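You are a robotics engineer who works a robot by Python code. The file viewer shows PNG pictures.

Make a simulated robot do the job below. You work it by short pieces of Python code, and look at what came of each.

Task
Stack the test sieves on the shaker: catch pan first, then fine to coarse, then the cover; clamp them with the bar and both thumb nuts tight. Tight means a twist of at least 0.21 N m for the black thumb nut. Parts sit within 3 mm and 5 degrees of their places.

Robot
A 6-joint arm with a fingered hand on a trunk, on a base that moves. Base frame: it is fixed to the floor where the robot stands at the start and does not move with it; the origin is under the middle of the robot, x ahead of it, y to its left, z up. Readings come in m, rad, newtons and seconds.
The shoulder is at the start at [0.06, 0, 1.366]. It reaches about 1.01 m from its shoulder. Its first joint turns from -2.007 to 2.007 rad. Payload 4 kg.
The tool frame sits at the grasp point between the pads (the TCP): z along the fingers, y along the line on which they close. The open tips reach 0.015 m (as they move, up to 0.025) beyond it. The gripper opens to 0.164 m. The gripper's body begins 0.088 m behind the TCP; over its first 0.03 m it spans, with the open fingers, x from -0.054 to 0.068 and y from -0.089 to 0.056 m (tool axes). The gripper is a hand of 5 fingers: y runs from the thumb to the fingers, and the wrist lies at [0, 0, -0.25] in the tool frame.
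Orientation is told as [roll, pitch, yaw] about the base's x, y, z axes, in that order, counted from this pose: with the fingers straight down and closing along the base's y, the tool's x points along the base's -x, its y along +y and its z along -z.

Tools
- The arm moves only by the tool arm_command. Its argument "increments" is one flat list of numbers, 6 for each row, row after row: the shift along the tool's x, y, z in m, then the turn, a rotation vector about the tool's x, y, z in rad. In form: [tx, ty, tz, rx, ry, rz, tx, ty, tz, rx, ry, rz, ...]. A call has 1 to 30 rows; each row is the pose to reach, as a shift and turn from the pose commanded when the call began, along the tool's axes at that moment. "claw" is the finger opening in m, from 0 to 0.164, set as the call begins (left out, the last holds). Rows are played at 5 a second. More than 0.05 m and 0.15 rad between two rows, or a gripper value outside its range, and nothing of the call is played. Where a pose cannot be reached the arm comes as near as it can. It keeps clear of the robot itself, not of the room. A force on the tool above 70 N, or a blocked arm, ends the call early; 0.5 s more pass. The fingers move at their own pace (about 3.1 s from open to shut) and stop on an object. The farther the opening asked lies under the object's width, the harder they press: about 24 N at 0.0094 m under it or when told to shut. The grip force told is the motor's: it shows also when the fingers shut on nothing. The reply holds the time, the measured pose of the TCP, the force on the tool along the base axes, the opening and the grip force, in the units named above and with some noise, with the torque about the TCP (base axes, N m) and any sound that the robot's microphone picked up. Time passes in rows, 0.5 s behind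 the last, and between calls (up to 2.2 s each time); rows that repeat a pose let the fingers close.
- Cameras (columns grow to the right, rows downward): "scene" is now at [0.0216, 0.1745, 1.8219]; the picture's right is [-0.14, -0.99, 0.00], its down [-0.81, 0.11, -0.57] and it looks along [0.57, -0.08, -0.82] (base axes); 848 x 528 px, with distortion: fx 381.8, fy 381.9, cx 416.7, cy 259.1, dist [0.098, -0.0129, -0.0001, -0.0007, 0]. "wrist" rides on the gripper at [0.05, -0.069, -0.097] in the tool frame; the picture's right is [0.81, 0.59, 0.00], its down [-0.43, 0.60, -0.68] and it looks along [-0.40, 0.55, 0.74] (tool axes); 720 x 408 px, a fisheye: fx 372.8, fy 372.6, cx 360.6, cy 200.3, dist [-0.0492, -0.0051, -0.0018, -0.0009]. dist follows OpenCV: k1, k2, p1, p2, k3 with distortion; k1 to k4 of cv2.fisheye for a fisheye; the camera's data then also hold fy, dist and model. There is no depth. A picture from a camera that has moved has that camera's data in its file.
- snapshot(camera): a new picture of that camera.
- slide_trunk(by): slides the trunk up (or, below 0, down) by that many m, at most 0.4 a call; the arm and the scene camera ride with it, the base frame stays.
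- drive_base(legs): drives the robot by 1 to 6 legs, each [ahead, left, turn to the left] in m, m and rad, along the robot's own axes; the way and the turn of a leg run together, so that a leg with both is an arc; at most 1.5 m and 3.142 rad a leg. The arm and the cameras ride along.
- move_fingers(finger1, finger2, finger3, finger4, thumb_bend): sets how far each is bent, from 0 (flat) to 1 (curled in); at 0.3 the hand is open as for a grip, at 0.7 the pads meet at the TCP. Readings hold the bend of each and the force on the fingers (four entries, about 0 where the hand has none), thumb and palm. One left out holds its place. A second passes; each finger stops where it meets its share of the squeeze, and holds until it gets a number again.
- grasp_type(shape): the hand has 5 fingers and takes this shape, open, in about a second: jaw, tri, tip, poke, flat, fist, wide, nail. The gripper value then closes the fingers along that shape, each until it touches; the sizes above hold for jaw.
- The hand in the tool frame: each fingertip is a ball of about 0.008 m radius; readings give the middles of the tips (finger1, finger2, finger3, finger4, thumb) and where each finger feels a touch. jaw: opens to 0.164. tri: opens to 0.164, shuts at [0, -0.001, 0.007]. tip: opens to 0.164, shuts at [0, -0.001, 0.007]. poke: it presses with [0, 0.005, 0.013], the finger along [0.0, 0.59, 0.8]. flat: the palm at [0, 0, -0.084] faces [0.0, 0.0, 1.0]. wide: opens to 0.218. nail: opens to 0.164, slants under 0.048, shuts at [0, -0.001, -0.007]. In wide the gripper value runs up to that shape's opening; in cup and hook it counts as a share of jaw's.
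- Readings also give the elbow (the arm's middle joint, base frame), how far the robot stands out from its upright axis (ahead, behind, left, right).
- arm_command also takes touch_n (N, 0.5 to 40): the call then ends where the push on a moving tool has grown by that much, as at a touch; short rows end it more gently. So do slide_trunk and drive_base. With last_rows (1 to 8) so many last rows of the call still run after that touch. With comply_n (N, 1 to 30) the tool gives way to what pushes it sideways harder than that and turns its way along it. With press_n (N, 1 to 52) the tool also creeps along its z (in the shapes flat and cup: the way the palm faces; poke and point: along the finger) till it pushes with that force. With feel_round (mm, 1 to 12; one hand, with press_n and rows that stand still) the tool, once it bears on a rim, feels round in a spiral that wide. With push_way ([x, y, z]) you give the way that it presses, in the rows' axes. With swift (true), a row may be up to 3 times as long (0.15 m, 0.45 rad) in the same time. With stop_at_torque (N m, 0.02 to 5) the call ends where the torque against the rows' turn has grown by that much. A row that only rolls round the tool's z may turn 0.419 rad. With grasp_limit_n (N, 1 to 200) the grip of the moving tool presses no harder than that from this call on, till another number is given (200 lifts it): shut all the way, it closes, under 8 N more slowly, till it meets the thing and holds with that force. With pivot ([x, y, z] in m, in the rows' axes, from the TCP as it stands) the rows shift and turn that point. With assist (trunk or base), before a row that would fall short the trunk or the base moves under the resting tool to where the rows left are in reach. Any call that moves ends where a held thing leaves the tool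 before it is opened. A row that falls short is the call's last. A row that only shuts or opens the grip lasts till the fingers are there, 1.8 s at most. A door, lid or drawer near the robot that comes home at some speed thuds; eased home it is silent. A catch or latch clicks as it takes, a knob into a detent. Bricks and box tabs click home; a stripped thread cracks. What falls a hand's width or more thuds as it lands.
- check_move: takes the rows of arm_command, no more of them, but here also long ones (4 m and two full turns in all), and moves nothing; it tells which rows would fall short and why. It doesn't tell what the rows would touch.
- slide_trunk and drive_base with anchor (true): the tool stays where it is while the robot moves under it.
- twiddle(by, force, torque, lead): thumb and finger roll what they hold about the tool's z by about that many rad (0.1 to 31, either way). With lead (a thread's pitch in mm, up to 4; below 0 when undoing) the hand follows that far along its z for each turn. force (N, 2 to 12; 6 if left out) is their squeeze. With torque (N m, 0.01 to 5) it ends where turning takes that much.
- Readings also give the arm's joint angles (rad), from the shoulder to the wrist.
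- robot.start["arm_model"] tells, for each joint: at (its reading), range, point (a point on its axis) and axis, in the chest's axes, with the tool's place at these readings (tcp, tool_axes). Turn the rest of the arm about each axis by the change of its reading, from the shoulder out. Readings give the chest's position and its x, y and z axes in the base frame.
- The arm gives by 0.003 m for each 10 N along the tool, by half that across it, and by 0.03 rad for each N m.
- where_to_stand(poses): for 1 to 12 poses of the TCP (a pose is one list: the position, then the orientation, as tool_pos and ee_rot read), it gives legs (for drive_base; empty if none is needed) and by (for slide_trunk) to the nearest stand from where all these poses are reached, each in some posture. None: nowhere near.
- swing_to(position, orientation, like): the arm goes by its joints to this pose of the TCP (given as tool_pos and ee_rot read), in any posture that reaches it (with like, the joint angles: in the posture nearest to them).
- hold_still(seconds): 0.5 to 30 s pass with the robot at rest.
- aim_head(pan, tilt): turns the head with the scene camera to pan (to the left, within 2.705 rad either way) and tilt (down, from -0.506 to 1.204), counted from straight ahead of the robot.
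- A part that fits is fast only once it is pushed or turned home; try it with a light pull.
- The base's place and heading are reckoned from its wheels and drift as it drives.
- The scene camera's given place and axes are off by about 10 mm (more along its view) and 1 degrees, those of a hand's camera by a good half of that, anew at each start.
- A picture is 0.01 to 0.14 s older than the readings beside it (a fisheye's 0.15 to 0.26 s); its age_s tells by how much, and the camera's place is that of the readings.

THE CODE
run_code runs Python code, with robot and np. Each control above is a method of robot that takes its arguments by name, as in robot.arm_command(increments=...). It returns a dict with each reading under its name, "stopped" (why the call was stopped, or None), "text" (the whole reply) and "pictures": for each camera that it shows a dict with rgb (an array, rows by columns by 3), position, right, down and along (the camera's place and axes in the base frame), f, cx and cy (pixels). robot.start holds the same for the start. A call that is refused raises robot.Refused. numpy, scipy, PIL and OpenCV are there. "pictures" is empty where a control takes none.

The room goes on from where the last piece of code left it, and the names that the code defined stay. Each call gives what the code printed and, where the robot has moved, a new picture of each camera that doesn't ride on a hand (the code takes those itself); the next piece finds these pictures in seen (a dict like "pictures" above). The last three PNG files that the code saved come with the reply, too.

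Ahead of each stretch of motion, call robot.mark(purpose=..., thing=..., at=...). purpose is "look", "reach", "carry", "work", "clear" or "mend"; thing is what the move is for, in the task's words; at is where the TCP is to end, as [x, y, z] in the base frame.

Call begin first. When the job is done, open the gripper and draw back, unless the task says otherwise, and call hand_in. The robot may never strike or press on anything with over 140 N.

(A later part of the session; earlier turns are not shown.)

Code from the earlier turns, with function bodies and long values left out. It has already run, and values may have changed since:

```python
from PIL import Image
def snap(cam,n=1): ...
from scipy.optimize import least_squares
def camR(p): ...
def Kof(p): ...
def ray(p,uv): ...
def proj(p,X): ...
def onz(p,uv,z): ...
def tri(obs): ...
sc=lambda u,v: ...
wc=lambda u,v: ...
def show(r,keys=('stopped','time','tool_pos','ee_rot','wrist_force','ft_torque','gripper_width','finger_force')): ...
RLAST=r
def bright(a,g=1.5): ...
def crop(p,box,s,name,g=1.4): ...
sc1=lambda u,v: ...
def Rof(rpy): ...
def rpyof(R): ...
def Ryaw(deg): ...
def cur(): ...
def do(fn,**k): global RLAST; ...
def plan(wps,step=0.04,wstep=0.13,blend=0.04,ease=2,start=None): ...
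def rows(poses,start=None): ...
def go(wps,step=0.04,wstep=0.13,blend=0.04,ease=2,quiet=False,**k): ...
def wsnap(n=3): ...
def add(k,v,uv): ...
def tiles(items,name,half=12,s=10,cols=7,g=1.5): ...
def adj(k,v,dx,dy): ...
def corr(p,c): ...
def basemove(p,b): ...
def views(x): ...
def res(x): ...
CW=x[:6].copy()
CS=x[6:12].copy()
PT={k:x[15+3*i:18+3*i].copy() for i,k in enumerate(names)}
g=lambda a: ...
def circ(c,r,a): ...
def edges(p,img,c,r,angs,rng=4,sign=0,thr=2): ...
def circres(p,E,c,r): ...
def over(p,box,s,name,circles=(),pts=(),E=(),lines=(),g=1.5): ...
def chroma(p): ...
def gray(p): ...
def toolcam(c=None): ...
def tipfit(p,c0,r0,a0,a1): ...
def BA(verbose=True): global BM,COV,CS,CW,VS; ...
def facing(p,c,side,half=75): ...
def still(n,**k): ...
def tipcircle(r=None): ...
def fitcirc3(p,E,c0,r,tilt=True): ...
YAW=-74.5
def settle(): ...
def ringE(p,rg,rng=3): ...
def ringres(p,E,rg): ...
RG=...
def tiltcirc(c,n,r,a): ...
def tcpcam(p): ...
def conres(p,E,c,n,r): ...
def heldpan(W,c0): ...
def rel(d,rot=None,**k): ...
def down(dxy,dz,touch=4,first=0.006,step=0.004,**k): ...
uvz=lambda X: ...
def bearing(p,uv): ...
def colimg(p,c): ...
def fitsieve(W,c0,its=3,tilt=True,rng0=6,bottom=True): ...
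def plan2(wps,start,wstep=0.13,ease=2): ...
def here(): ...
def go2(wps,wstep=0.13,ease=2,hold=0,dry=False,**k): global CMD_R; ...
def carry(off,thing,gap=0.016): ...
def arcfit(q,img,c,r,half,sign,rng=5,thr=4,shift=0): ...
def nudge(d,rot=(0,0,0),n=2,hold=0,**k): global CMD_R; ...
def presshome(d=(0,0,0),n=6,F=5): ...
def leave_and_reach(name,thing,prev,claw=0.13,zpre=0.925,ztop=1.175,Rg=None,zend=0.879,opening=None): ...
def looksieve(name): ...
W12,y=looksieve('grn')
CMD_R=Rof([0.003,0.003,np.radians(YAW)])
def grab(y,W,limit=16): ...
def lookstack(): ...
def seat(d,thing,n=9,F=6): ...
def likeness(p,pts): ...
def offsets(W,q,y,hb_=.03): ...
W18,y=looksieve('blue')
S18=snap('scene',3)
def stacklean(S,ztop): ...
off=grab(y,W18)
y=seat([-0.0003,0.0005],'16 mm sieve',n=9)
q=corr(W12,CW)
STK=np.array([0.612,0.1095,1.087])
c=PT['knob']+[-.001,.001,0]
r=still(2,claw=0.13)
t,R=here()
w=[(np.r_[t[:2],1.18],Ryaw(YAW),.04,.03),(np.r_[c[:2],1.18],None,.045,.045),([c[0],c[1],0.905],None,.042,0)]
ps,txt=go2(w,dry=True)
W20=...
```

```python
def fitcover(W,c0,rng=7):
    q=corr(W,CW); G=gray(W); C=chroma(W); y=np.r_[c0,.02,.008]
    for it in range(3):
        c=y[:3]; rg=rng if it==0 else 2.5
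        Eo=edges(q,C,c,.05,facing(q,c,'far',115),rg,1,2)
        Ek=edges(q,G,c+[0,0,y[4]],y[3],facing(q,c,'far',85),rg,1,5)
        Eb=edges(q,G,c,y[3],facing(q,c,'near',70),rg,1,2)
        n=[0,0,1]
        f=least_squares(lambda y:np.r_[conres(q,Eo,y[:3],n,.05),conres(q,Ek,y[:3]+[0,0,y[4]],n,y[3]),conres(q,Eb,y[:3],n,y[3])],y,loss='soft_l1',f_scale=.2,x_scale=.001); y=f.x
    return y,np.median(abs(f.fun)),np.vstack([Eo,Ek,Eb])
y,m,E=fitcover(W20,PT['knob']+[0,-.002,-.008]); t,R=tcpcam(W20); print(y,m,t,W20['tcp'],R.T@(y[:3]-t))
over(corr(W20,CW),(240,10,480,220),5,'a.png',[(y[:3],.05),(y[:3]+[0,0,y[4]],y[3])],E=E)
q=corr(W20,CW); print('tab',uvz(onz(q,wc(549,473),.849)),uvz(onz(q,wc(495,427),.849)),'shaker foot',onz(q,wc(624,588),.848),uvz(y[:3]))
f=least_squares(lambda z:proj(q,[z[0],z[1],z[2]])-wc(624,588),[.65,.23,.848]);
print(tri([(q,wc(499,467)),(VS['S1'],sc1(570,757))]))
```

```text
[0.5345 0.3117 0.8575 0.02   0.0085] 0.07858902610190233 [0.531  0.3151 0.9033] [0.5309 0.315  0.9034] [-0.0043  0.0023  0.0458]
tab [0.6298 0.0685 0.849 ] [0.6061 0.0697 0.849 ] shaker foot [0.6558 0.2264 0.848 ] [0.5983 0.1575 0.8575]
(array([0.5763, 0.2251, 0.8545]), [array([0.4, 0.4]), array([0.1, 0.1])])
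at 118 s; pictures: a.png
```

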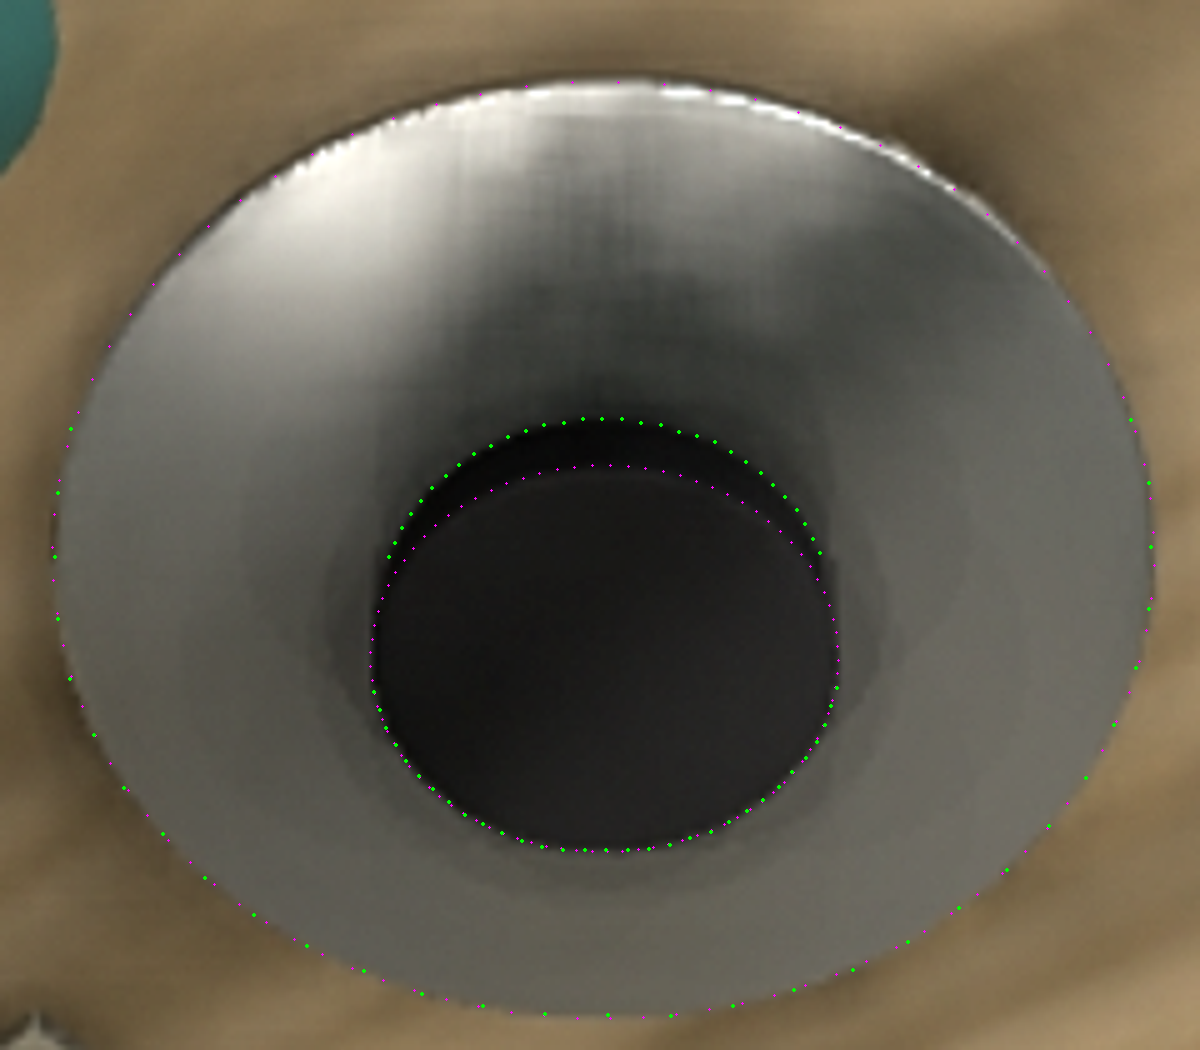

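```python
t,R=here(); g=np.array([y[0],y[1],0.872])-R@np.array([.0004,.0004,0]); d=g-t
go2([(t+np.array([d[0],d[1],d[2]*.5]),Ryaw(YAW),.015,.02),(g,None,.015,0)])
t,R=here(); Wg=wsnap(2); yy,m,E=fitcover(Wg,y[:3]); o=R.T@(yy[:3]-t); print(t,yy,o,m)
if np.hypot(*o[:2])<0.004:
    ps=[(t+np.array([0,0,-z]),CMD_R) for z in np.arange(.002,.0145,.002)]
    r=do('arm_command',increments=rows(ps,(t,CMD_R)),touch_n=2.5); show(r); print(r['finger forces'],here()[0],r['fingertips'])
    settle(); Wg=wsnap(); t,R=tcpcam(Wg); yy,m,E=fitcover(Wg,y[:3]); o=R.T@(yy[:3]-t); print(t,yy,o,m); show(RLAST)
    over(corr(Wg,CW),(0,0,720,408),2,'a.png',[(yy[:3],.05)],E=E)
```

```text
{'stopped': None, 'time': 119.0, 'tool_pos': [0.5344, 0.3117, 0.8722], 'ee_rot': [0.003, 0.001, -1.301], 'wrist_force': [0.6, -0.1, -0.2], 'ft_torque': [-0.01, -0.01, 0.03], 'gripper_width': 0.1288, 'finger_force': 0.0}
   ["joints allow a turn about the tool's z of: [2.443, -3.491]"]
[0.5348 0.3126 0.8722] [0.5338 0.3119 0.8557 0.0199 0.0089] [-0.0004 -0.0012  0.0166] 0.0632611652988252
{'stopped': "stopped in row 5: the force on the tool changed by as much as was asked; the commanded pose now lies on the row's line, as far along as the tool got", 'time': 120.6, 'tool_pos': [0.5354, 0.3112, 0.8662], 'ee_rot': [0.001, 0.001, -1.301], 'wrist_force': [-0.4, -1.2, -0.1], 'ft_torque': [0.0, 0.03, 0.02], 'gripper_width': 0.1298, 'finger_force': 0.1}
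   ["joints allow a turn about the tool's z of: [2.443, -3.491]", "stopped in row 5: the force on the tool changed by as much as was asked; the commanded pose now lies on the row's line, as far along as the tool got"]
[0.0, 0.0, 0.0, 0.0, 0.0, 0.1] [0.5352 0.3124 0.8659] [[0.0692, -0.0221, 0.0071], [0.0431, 0.0598, 0.0062], [-0.0424, 0.0587, 0.0066], [-0.0688, -0.0228, 0.0076], [-0.0002, -0.073, 0.0072]]
[0.5352 0.3123 0.866 ] [0.535  0.3121 0.8578 0.02   0.0085] [-0.0002 -0.0003  0.0081] 0.08270317146881132
{'stopped': None, 'time': 121.1, 'tool_pos': [0.5354, 0.3112, 0.8663], 'ee_rot': [0.003, 0.001, -1.301], 'wrist_force': [-0.8, 0.0, 0.1], 'ft_torque': [0.02, 0.01, 0.03], 'gripper_width': 0.1299, 'finger_force': 0.0}
   ['mean force: [0.07, 0.32, -0.21]']
at 121 s; pictures: scene, a.png
```

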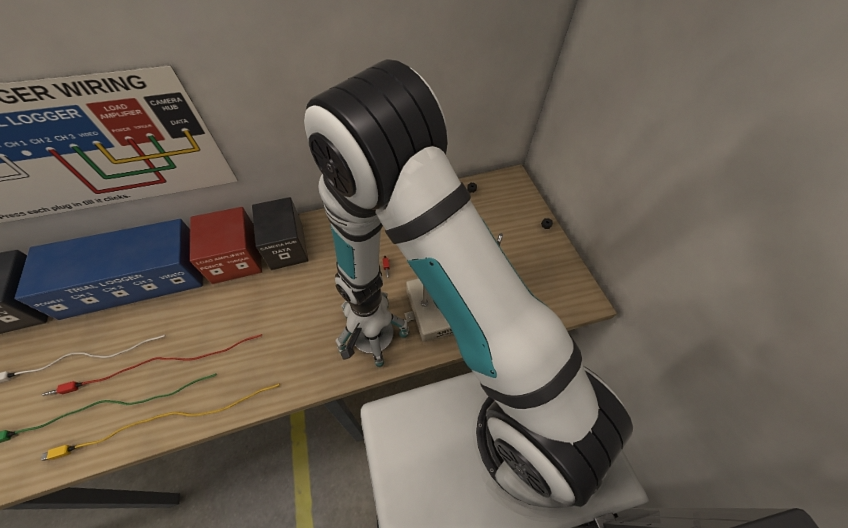

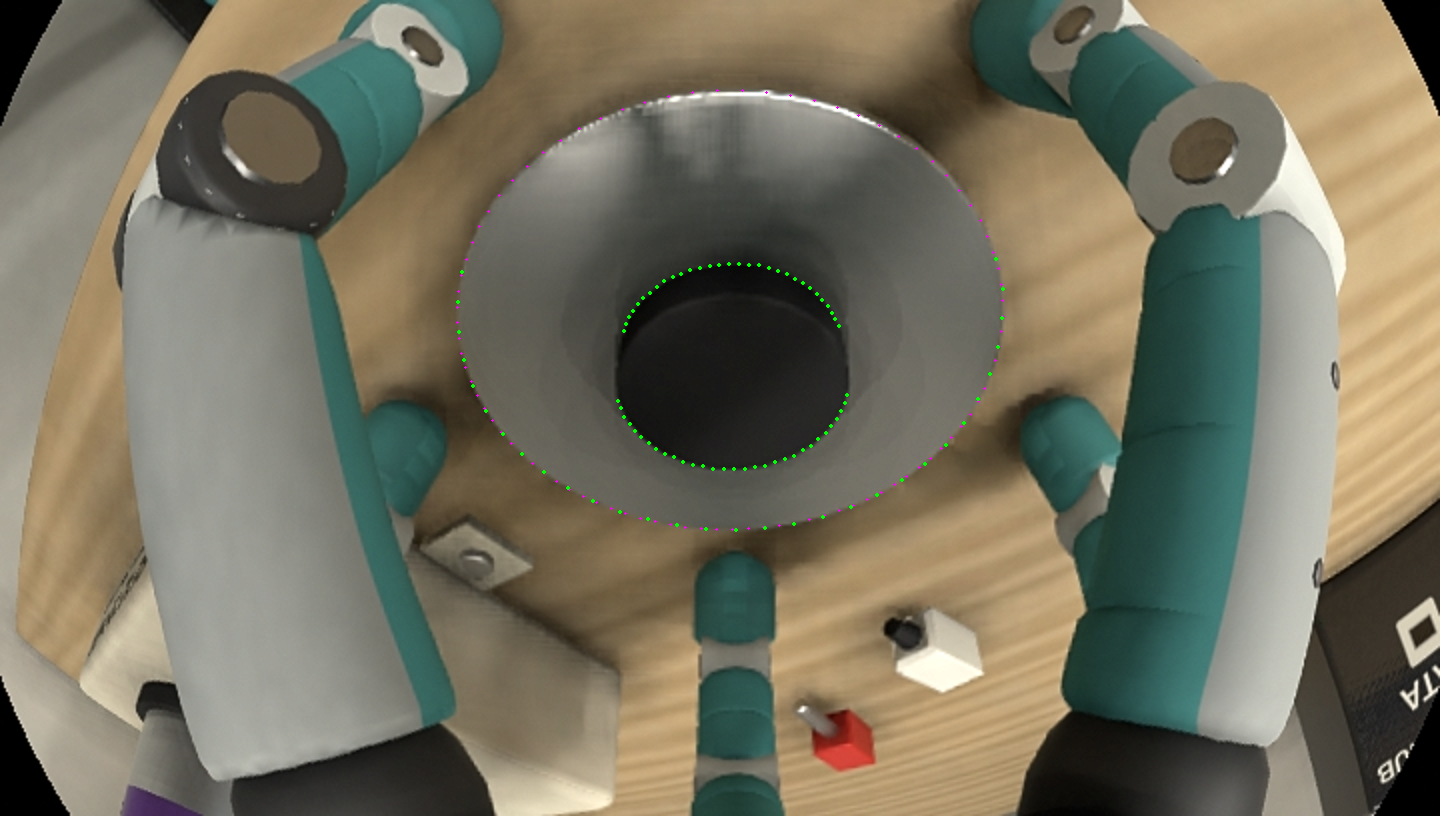

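```python
r=still(3,press_n=3); show(r); print(r['finger forces'],here()[0])
r=still(2,claw=0.08,grasp_limit_n=10); show(r); print(r['finger forces'],tipcircle())
W21=wsnap(); t,R=tcpcam(W21); yy,m,E=fitcover(W21,y[:3]); off=R.T@(yy[:3]-t); print(t,yy,off,m)
over(corr(W21,CW),(0,0,720,408),2,'a.png',[(yy[:3],.05)],E=E)
```

```text
{'stopped': None, 'time': 121.9, 'tool_pos': [0.5355, 0.3114, 0.8659], 'ee_rot': [0.001, -0.001, -1.301], 'wrist_force': [0.3, -1.0, 2.4], 'ft_torque': [-0.02, 0.07, -0.03], 'gripper_width': 0.1298, 'finger_force': 0.0}
   ['mean force: [-0.08, 0.28, 1.88]', 'touch: [[0.0714, -0.0245, 0.0148], [0.0443, 0.0633, 0.0153], -, [-0.0725, -0.0237, 0.0149], -]', "joints allow a turn about the tool's z of: [2.443, -3.491]"]
[0.8, 0.5, 0.0, 1.3, 0.0, 0.1] [0.5354 0.3126 0.8657]
{'stopped': None, 'time': 123.5, 'tool_pos': [0.5358, 0.3115, 0.8662], 'ee_rot': [0.003, -0.001, -1.301], 'wrist_force': [1.2, -0.1, 2.6], 'ft_torque': [-0.03, 0.01, 0.0], 'gripper_width': 0.0952, 'finger_force': 10.2}
   ['mean force: [0.25, -0.15, 3.71]', 'touch: [[0.0475, -0.0147, 0.0078], [0.0278, 0.0393, 0.0065], [-0.0283, 0.0388, 0.0074], [-0.0485, -0.0168, 0.0073], [0.0018, -0.0518, 0.0066]]', "joints allow a turn about the tool's z of: [2.443, -3.491]"]
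[10.4, 9.7, 9.7, 10.2, 8.1, 0.0] (array([-0.0004, -0.002 ,  0.0551]), array([-0.0001, -0.    ,  0.0002, -0.0002,  0.0002]), np.float64(0.00624))
[0.5356 0.3126 0.8659] [0.5348 0.3118 0.8578 0.0199 0.0086] [-0.0006 -0.001   0.0081] 0.0696439922897394
at 124 s; pictures: scene, a.png
```

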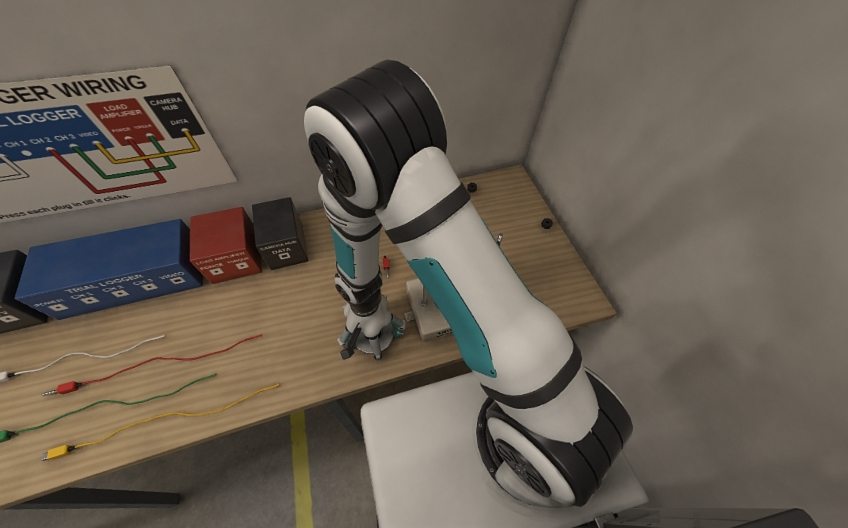

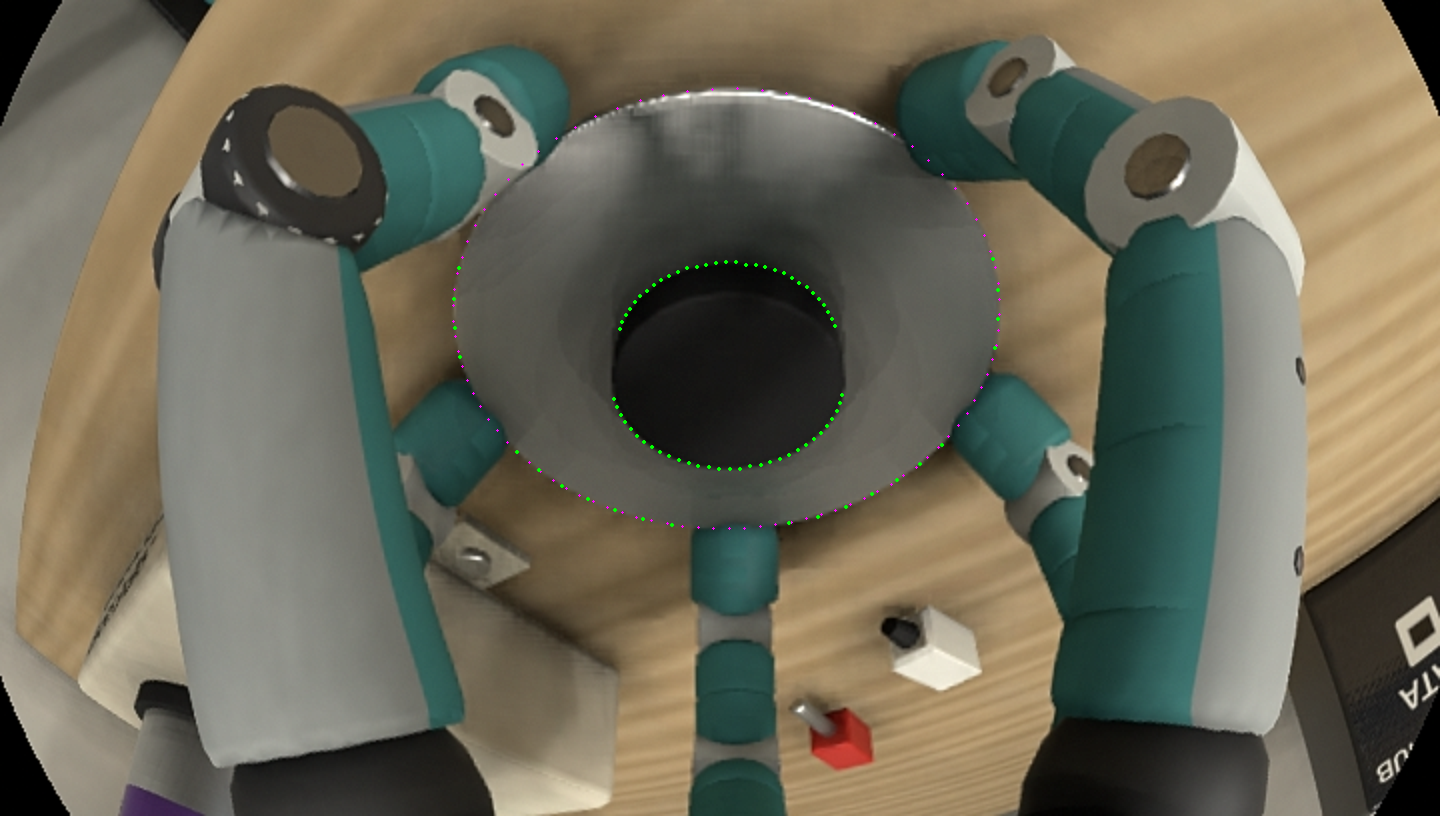

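```python
g=STK+[0,0,.003]-Ryaw(YAW)@off
robot.mark(purpose='carry',thing='cover',at=list(g))
t,R=here(); r=go2([(t+[0,0,.022],None,.008,0)])
W22=wsnap(); t,R=tcpcam(W22); yy,m,E=fitcover(W22,t+R@off); print(t,yy,R.T@(yy[:3]-t),m,r['finger forces'])
over(corr(W22,CW),(0,0,720,408),2,'a.png',[(yy[:3],.05)],E=E)
```

```text
{'stopped': None, 'time': 124.8, 'tool_pos': [0.5342, 0.3093, 0.8866], 'ee_rot': [0.003, 0.001, -1.301], 'wrist_force': [-0.5, -0.1, -1.1], 'ft_torque': [-0.01, 0.0, -0.02], 'gripper_width': 0.0951, 'finger_force': 9.8}
   ['touch: [[0.047, -0.0147, 0.0062], [0.0283, 0.0384, 0.0069], [-0.0281, 0.0394, 0.0063], [-0.0481, -0.0166, 0.0055], [0.0012, -0.0515, 0.0061]]', "joints allow a turn about the tool's z of: [2.443, -3.491]"]
[0.5343 0.3109 0.8865] [0.5333 0.31   0.8783 0.0199 0.0089] [-0.0006 -0.0012  0.0082] 0.07507774206855743 [9.3, 9.2, 9.1, 8.8, 8.3, 0.1]
at 125 s; pictures: scene, a.png
```

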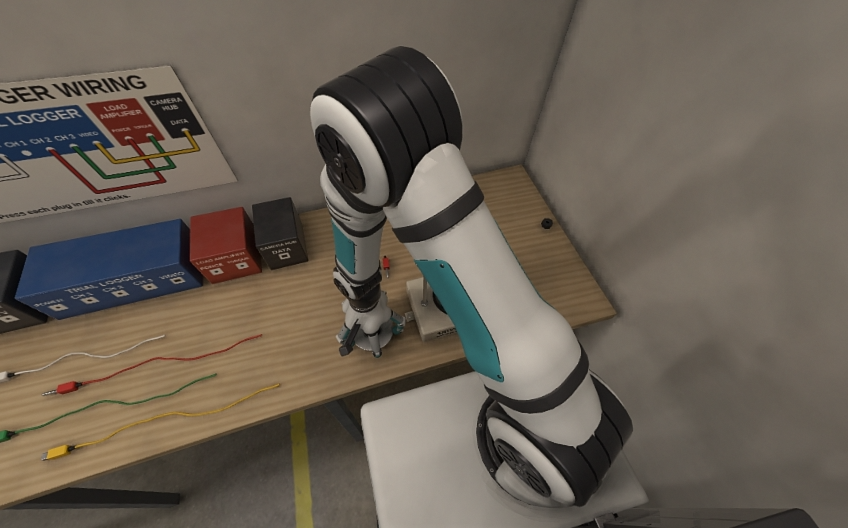

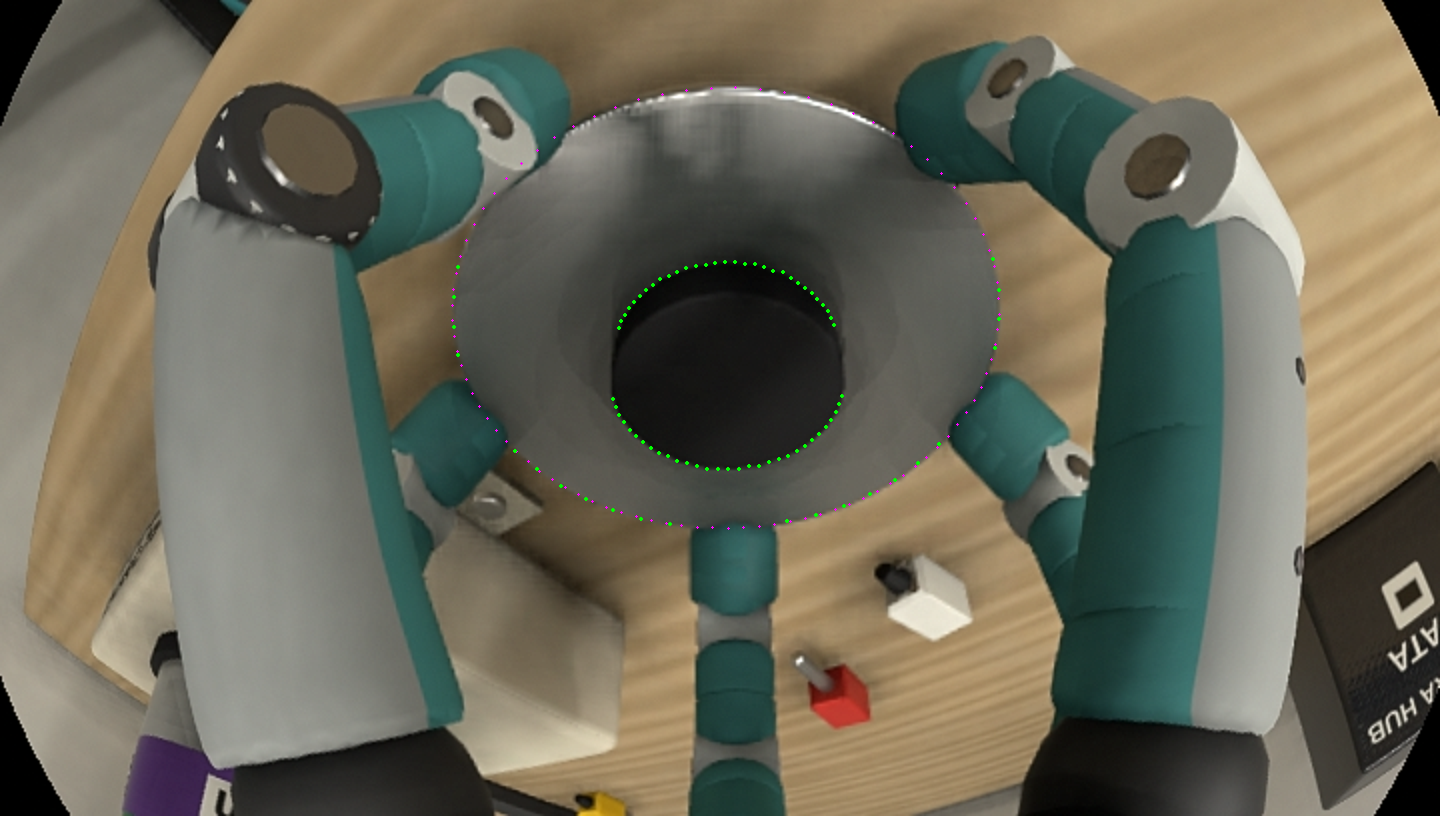

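```python
off=R.T@(yy[:3]-t)
t,R=here(); g=STK+[0,0,.003+.012]-Ryaw(YAW)@off
w=[(np.r_[t[:2],1.175],None,.04,.04),(np.r_[g[:2],1.175],None,.04,.025),(g,None,.028,0)]
ps,txt=go2(w,dry=True); print(txt.split('\n')[0])
for p_,_ in ps: print(p_,round(np.linalg.norm((p_-PT['rodtopL'])[:2]),3))
go2(w); settle()
W23=wsnap(); q=corr(W23,CW); t,R=tcpcam(W23); print(t,rpyof(R),tipcircle(),RLAST['finger forces'])
yy,m,E=fitcover(W23,t+R@off,3); print(yy,R.T@(yy[:3]-t),m)
C=likeness(q,circ(STK-[0,0,.004],.05,facing(q,STK,'near',35)))
a=arcfit(q,C,STK-[0,0,.03],.05,42,-1,5,thr=3); print(a[:3])
over(q,(200,0,540,300),4,'a.png',[(yy[:3],.05),(np.r_[a[0],STK[2]],.05)],E=np.vstack([E,a[3]]),pts=[PT['rodtopR']])
```

```text
every row is in reach
[0.5343 0.3109 0.902 ] 0.134
[0.5343 0.3109 0.933 ] 0.134
[0.5343 0.3109 0.9717] 0.134
[0.5343 0.3109 1.0104] 0.134
[0.5343 0.3109 1.0492] 0.134
[0.5343 0.3109 1.0879] 0.134
[0.5343 0.3109 1.1266] 0.134
[0.5364 0.3056 1.1596] 0.128
[0.5452 0.2831 1.1743] 0.104
[0.5591 0.2478 1.175 ] 0.066
[0.5733 0.2117 1.175 ] 0.028
[0.5874 0.1757 1.175 ] 0.013
[0.6015 0.1397 1.1749] 0.05
[0.611  0.1157 1.1659] 0.076
[0.613  0.1105 1.1427] 0.082
[0.613  0.1105 1.121 ] 0.082
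[0.613  0.1105 1.1102] 0.082
{'stopped': None, 'time': 128.6, 'tool_pos': [0.6128, 0.1089, 1.1097], 'ee_rot': [0.001, 0.001, -1.301], 'wrist_force': [0.3, -0.6, -1.2], 'ft_torque': [0.0, -0.01, -0.01], 'gripper_width': 0.0949, 'finger_force': 10.2}
   ['touch: [[0.047, -0.0151, 0.0061], [0.0282, 0.0391, 0.0073], [-0.0296, 0.0388, 0.0061], [-0.0482, -0.0166, 0.0056], [0.0002, -0.0506, 0.0065]]', "joints allow a turn about the tool's z of: [3.142, -2.793]"]
[0.6125 0.1101 1.1093] [ 0.0036  0.0012 -1.3026] (array([-0.0005, -0.0022,  0.0549]), array([ 0.0001, -0.0003,  0.0004, -0.0003,  0.0002]), np.float64(0.006319999999999999)) [8.9, 8.7, 9.0, 8.8, 7.9, 0.0]
[0.6118 0.1092 1.1008 0.0199 0.009 ] [-0.0007 -0.0009  0.0085] 0.07345317417447803
(array([0.613 , 0.1089]), 30, np.float64(0.25))
at 129 s; pictures: scene, a.png
```

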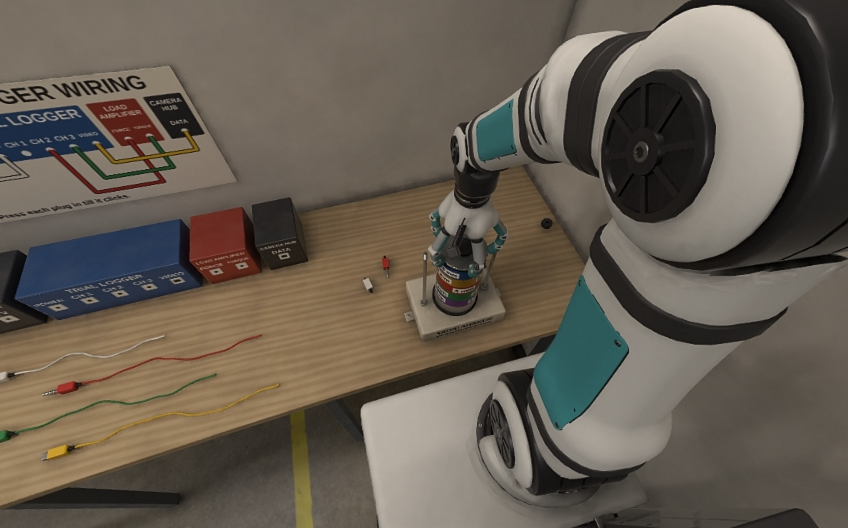

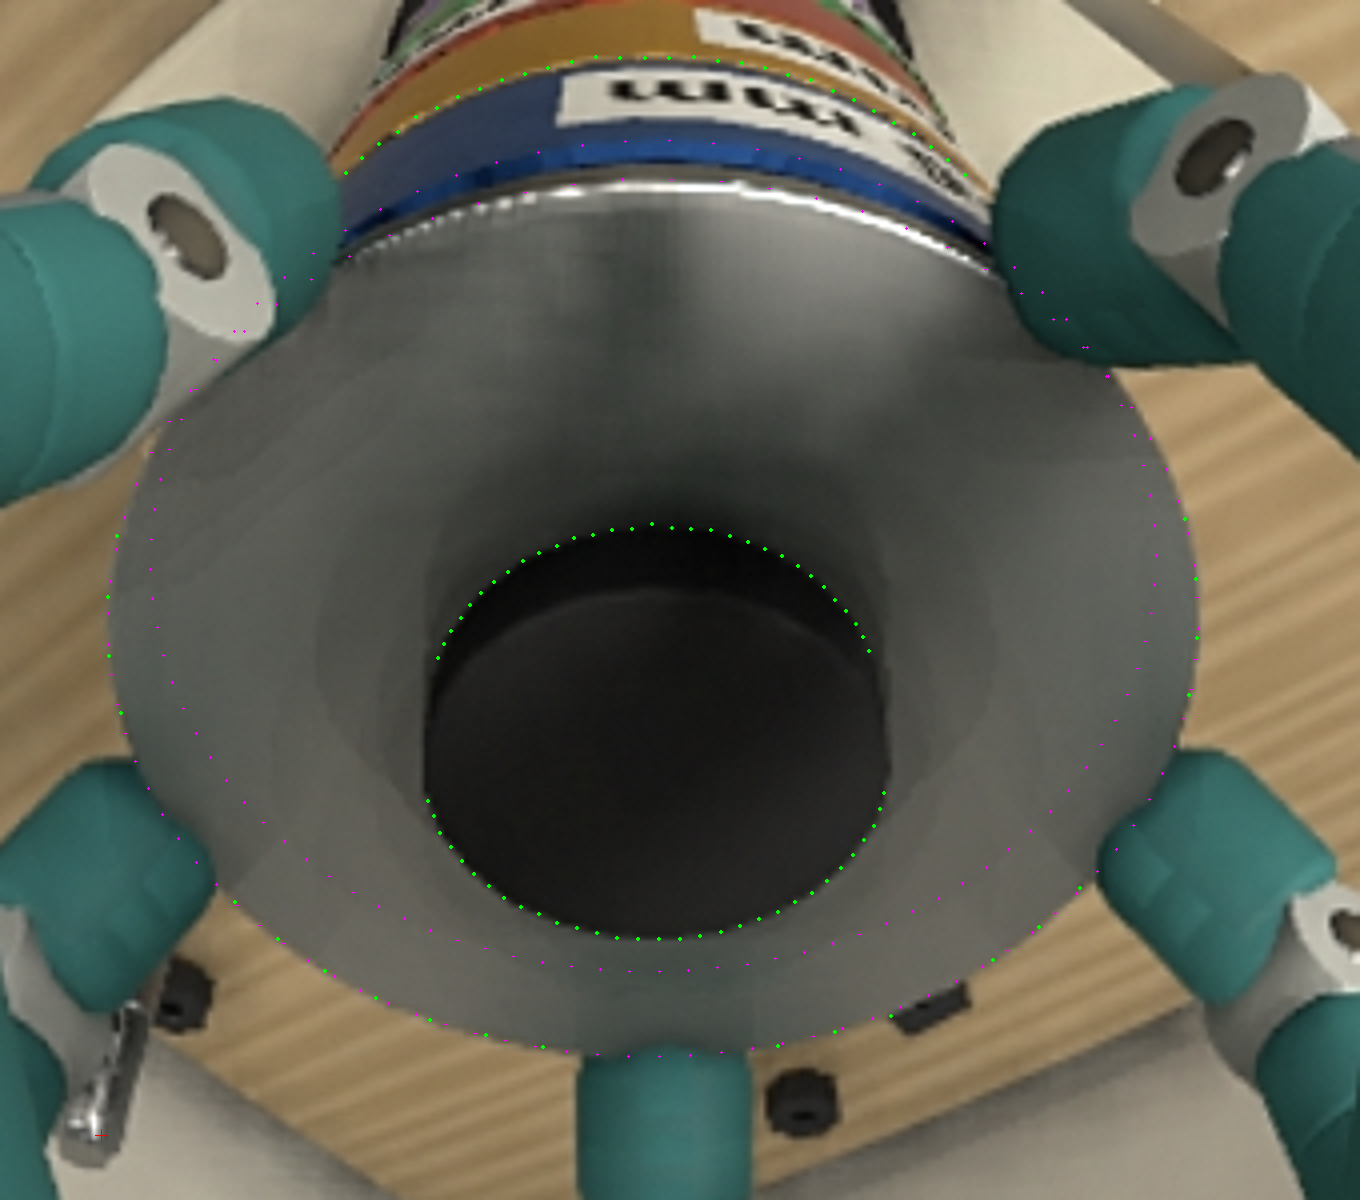

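```python
t,R=here(); robot.mark(purpose='work',thing='cover',at=list(t+[.001,0,-0.011]))
ps=[(t+np.array([.0009,-.0002,0]),R)]*10
r=do('arm_command',increments=rows(ps,(t,R)),press_n=4,comply_n=1.5); show(r); print('sank',t[2]-here()[0][2])
W24=wsnap(); q=corr(W24,CW); t,R=tcpcam(W24); print(t,rpyof(R),tipcircle(),RLAST['finger forces'])
yy,m,E=fitcover(W24,t+R@off,3); print(yy,R.T@(yy[:3]-t),m)
C=likeness(q,circ(STK-[0,0,.004],.05,facing(q,STK,'near',35)))
a=arcfit(q,C,STK-[0,0,.03],.05,42,-1,5,thr=3); print(a[:3])
over(q,(200,0,540,300),4,'a.png',[(yy[:3],.05)],E=np.vstack([E,a[3]]),pts=[PT['rodtopR']])
```

```text
{'stopped': None, 'time': 131.4, 'tool_pos': [0.6143, 0.1104, 1.0997], 'ee_rot': [0.006, 0.003, -1.301], 'wrist_force': [0.5, -0.4, 1.2], 'ft_torque': [-0.01, -0.02, -0.04], 'gripper_width': 0.0945, 'finger_force': 10.2}
   ['mean force: [-0.03, 0.11, 0.11]', 'touch: [[0.0479, -0.0154, 0.0074], [0.0281, 0.0394, 0.0069], [-0.0283, 0.0389, 0.0069], [-0.0483, -0.016, 0.0066], [-0.0004, -0.0515, 0.0063]]', "joints allow a turn about the tool's z of: [3.142, -2.793]"]
sank 0.009752208459832268
[0.6135 0.1103 1.0995] [ 0.0049  0.0021 -1.2996] (array([-0.0005, -0.0022,  0.0549]), array([ 0.0001, -0.0003,  0.0004, -0.0003,  0.0002]), np.float64(0.006319999999999999)) [9.0, 8.7, 9.1, 8.9, 7.7, 0.0]
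[0.6127 0.1094 1.0911 0.0198 0.0092] [-0.0007 -0.001   0.0085] 0.07791574791832234
(array([0.6129, 0.109 ]), 29, np.float64(0.08))
at 131 s; pictures: scene, a.png
```

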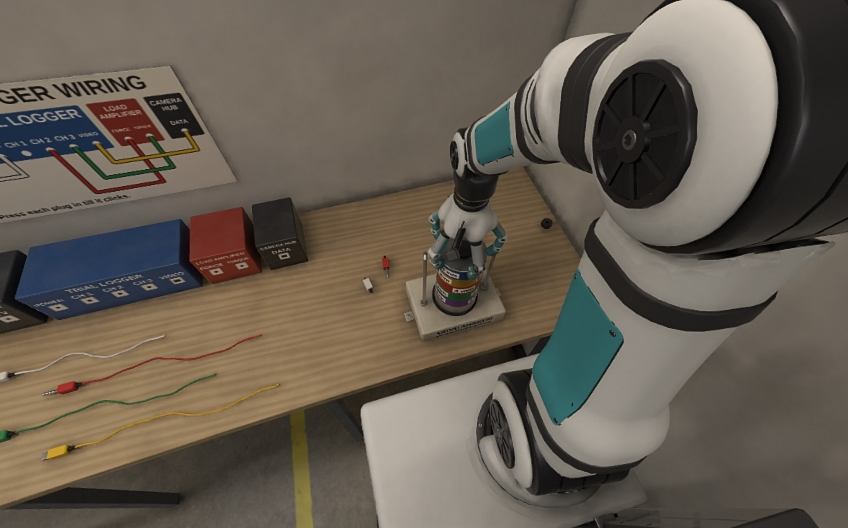

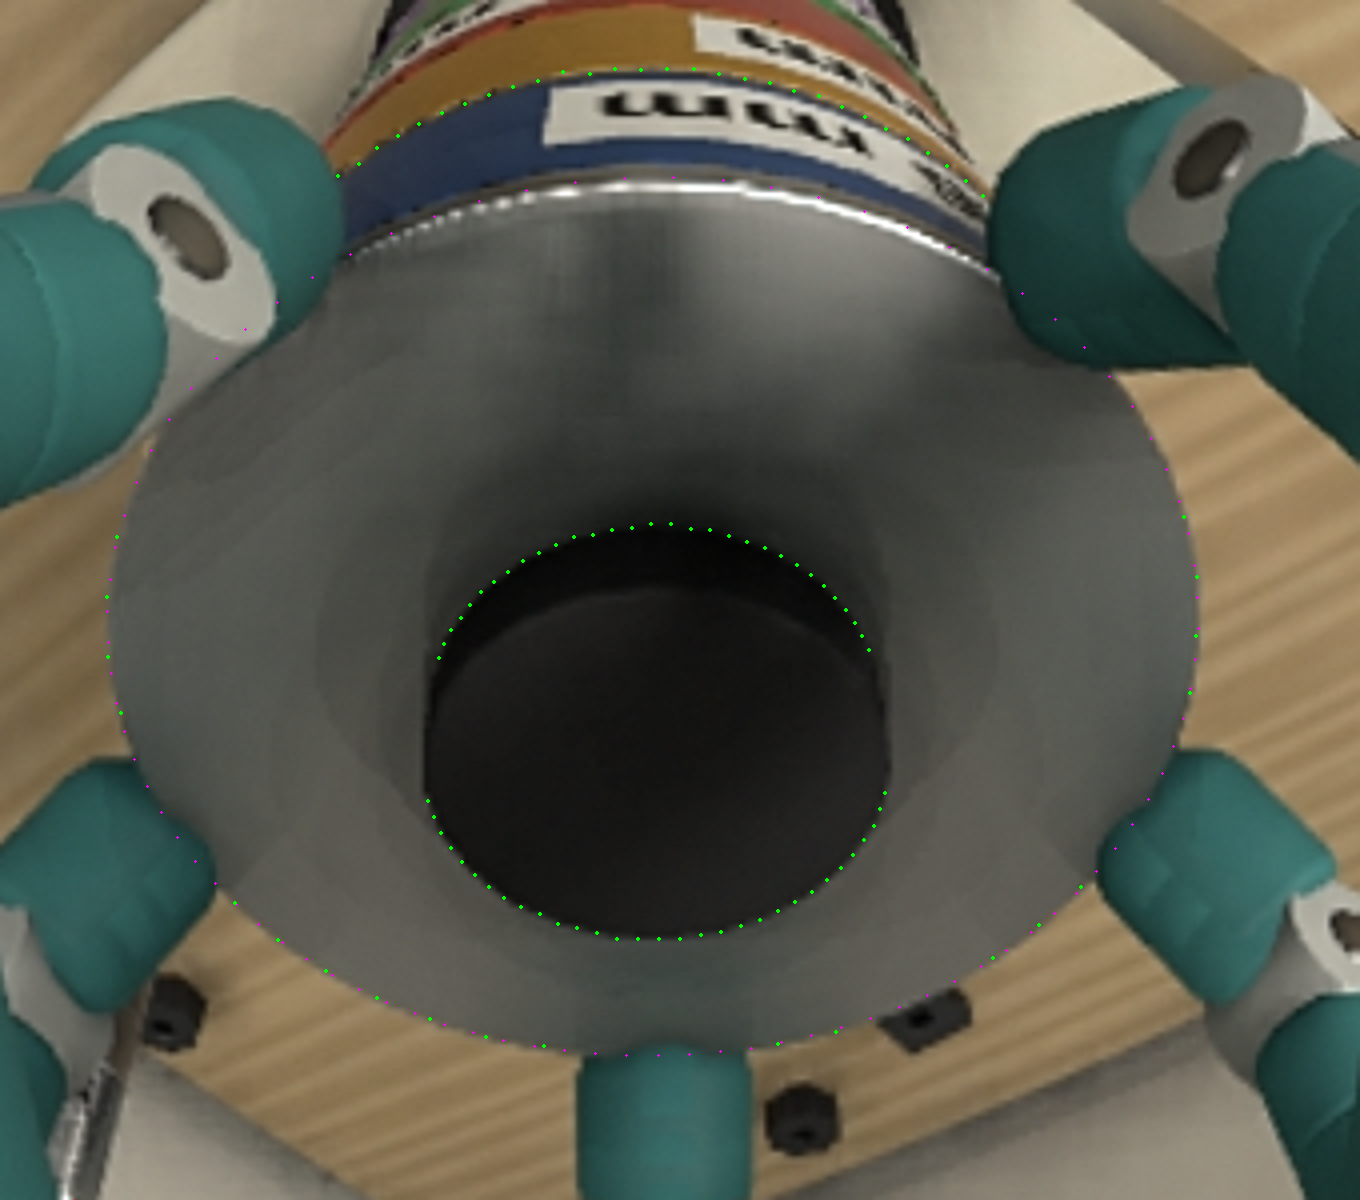

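```python
robot.mark(purpose='clear',thing='cover',at=[0.613,0.11,1.17])
r=do('grasp_type',shape='tri'); print(r['text'])
settle()
W25=wsnap(4); S25=snap('scene',3); q=corr(W25,CW); t,R=tcpcam(W25); print(t,rpyof(R))
yy,m,E=fitcover(W25,np.array([0.6127,0.1094,1.0905]),3); print(yy,m)
over(q,(0,0,720,408),2,'a.png',[(yy[:3],.05)],pts=[PT['rodtopR'],PT['rodtopL']])
```

```text
time: 132.3
tool_pos: [0.6134, 0.1098, 1.0978]
ee_rot: [0.004, 0.003, -1.301]
wrist_force: [0.3, -0.2, 0.0]
ft_torque: [-0.02, -0.02, 0.02]
gripper_width: 0.1597
finger_force: 0.0
shape: tri
bend: [0.11, 0.32, 0.32, 0.08, 0.31]
finger forces: [0.0, 0.0, 0.0, 0.1, 0.0, 0.0]
fingertips: [[0.106, -0.034, -0.0041], [0.0496, 0.069, 0.0078], [-0.05, 0.0697, 0.0076], [-0.1087, -0.0351, -0.0068], [-0.0004, -0.0897, 0.0067]]
joint angles: [0.103, 0.059, 0.0, 2.356, 0.005, 0.723, -0.117]
elbow: [0.317, 0.0608, 1.6235]
trunk travel left (down, up): [-0.804, 0.186]
robot x, y, heading: [0.1996, 0.0379, 0.261]
stands out: [0.5, 0.33, 0.308, 0.308]
chest position: [0.2011, 0.0373, 1.2756]
chest axes: [[0.9667, 0.2558, -0.0007], [-0.2558, 0.9667, -0.0007], [0.0005, 0.0009, 1.0]]
head pan, tilt: [-0.278, 1.002]
[0.6126 0.1093 1.0986] [ 0.0019  0.0028 -1.3   ]
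[0.6123 0.1083 1.0891 0.0199 0.0091] 0.0657840443888686
at 133 s; pictures: scene, a.png
```

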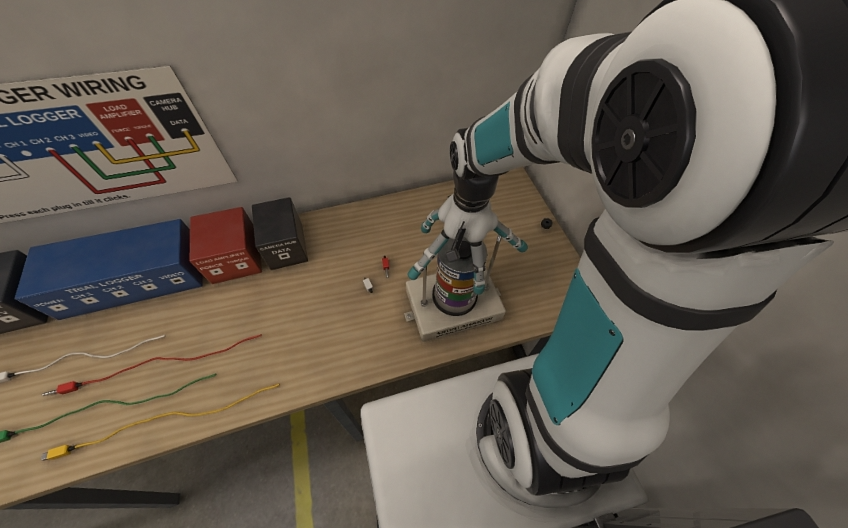

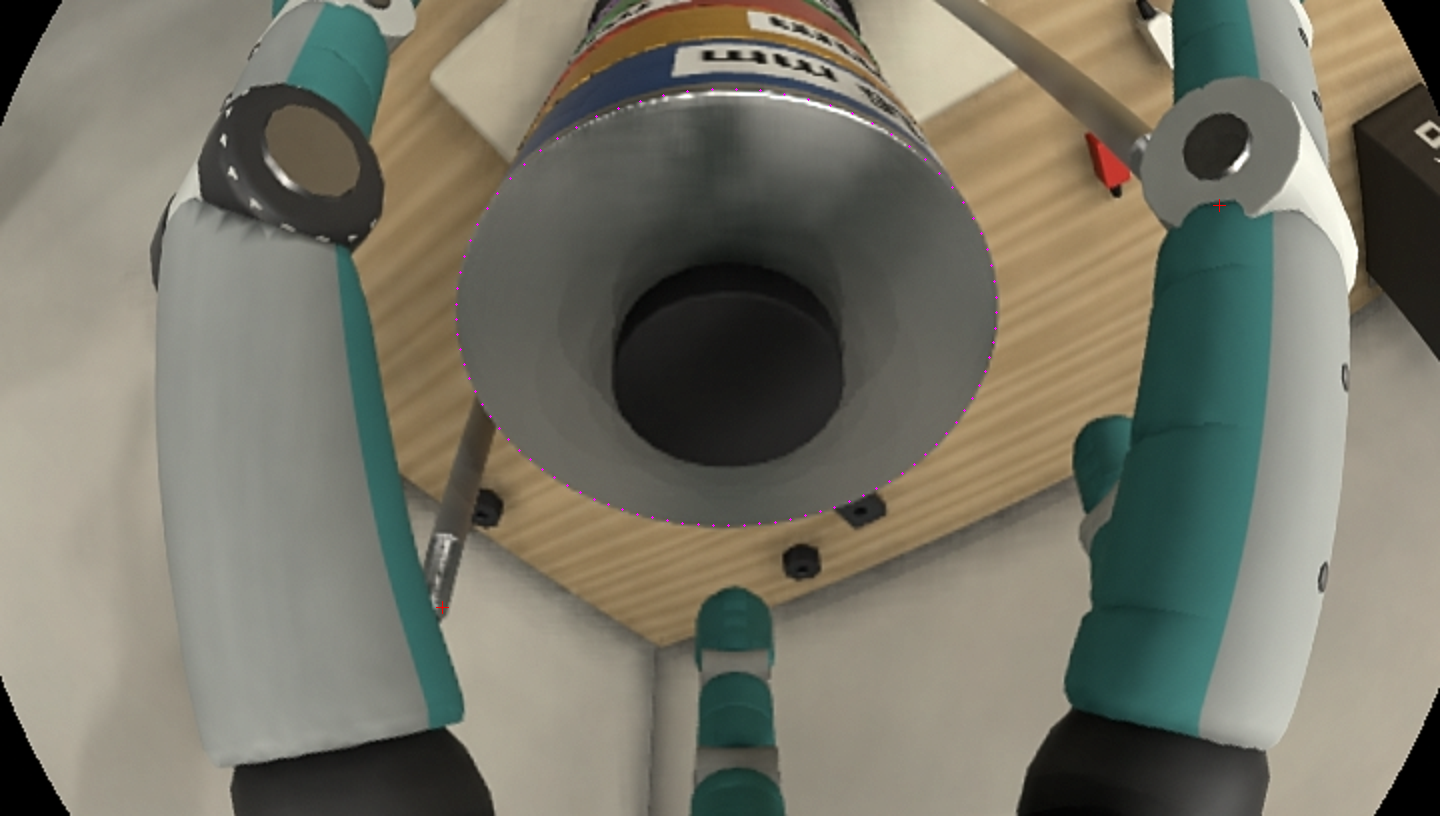

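```python
t,R=here(); go2([(np.r_[t[:2],1.16],Ryaw(YAW),.03,0)]); settle()
W26=wsnap(4); q=corr(W26,CW); t,R=tcpcam(W26); print(t,rpyof(R))
y26,m,E=fitcover(W26,np.array([0.6123,0.1083,1.0895]),4); print(y26,m)
over(q,(0,0,720,408),2,'a.png',[(y26[:3],.05)],pts=[PT['rodtopR'],PT['rodtopL']])
def zoom(p,X,half,s,**k):
    u=proj(p,X); box=(int(u[0])-half,int(u[1])-half,int(u[0])+half,int(u[1])+half); return over(p,box,s,None,**k),box
def side(ims,name):
    o=Image.new('RGB',(sum(i.width for i in ims),max(i.height for i in ims))); x=0
    for i in ims: o.paste(i,(x,0)); x+=i.width
    o.save(name)
zs=[zoom(q,PT[k]-[0,0,.008],35,10,pts=[PT[k]]) for k in('rodtopR','rodtopL')]; side([z[0] for z in zs],'b.png'); print([z[1] for z in zs])
```

```text
{'stopped': None, 'time': 134.1, 'tool_pos': [0.614, 0.1105, 1.1593], 'ee_rot': [0.004, 0.003, -1.301], 'wrist_force': [0.1, 0.4, 0.1], 'ft_torque': [0.0, 0.03, -0.01], 'gripper_width': 0.163, 'finger_force': 0.0}
   ["joints allow a turn about the tool's z of: [3.142, -2.793]"]
[0.6128 0.1123 1.1581] [ 0.0025  0.0019 -1.2997]
[0.6124 0.1099 1.0876 0.02   0.0089] 0.09424358706208724
[(210, 160, 280, 230), (481, -8, 551, 62)]
at 135 s; pictures: scene, a.png, b.png
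```

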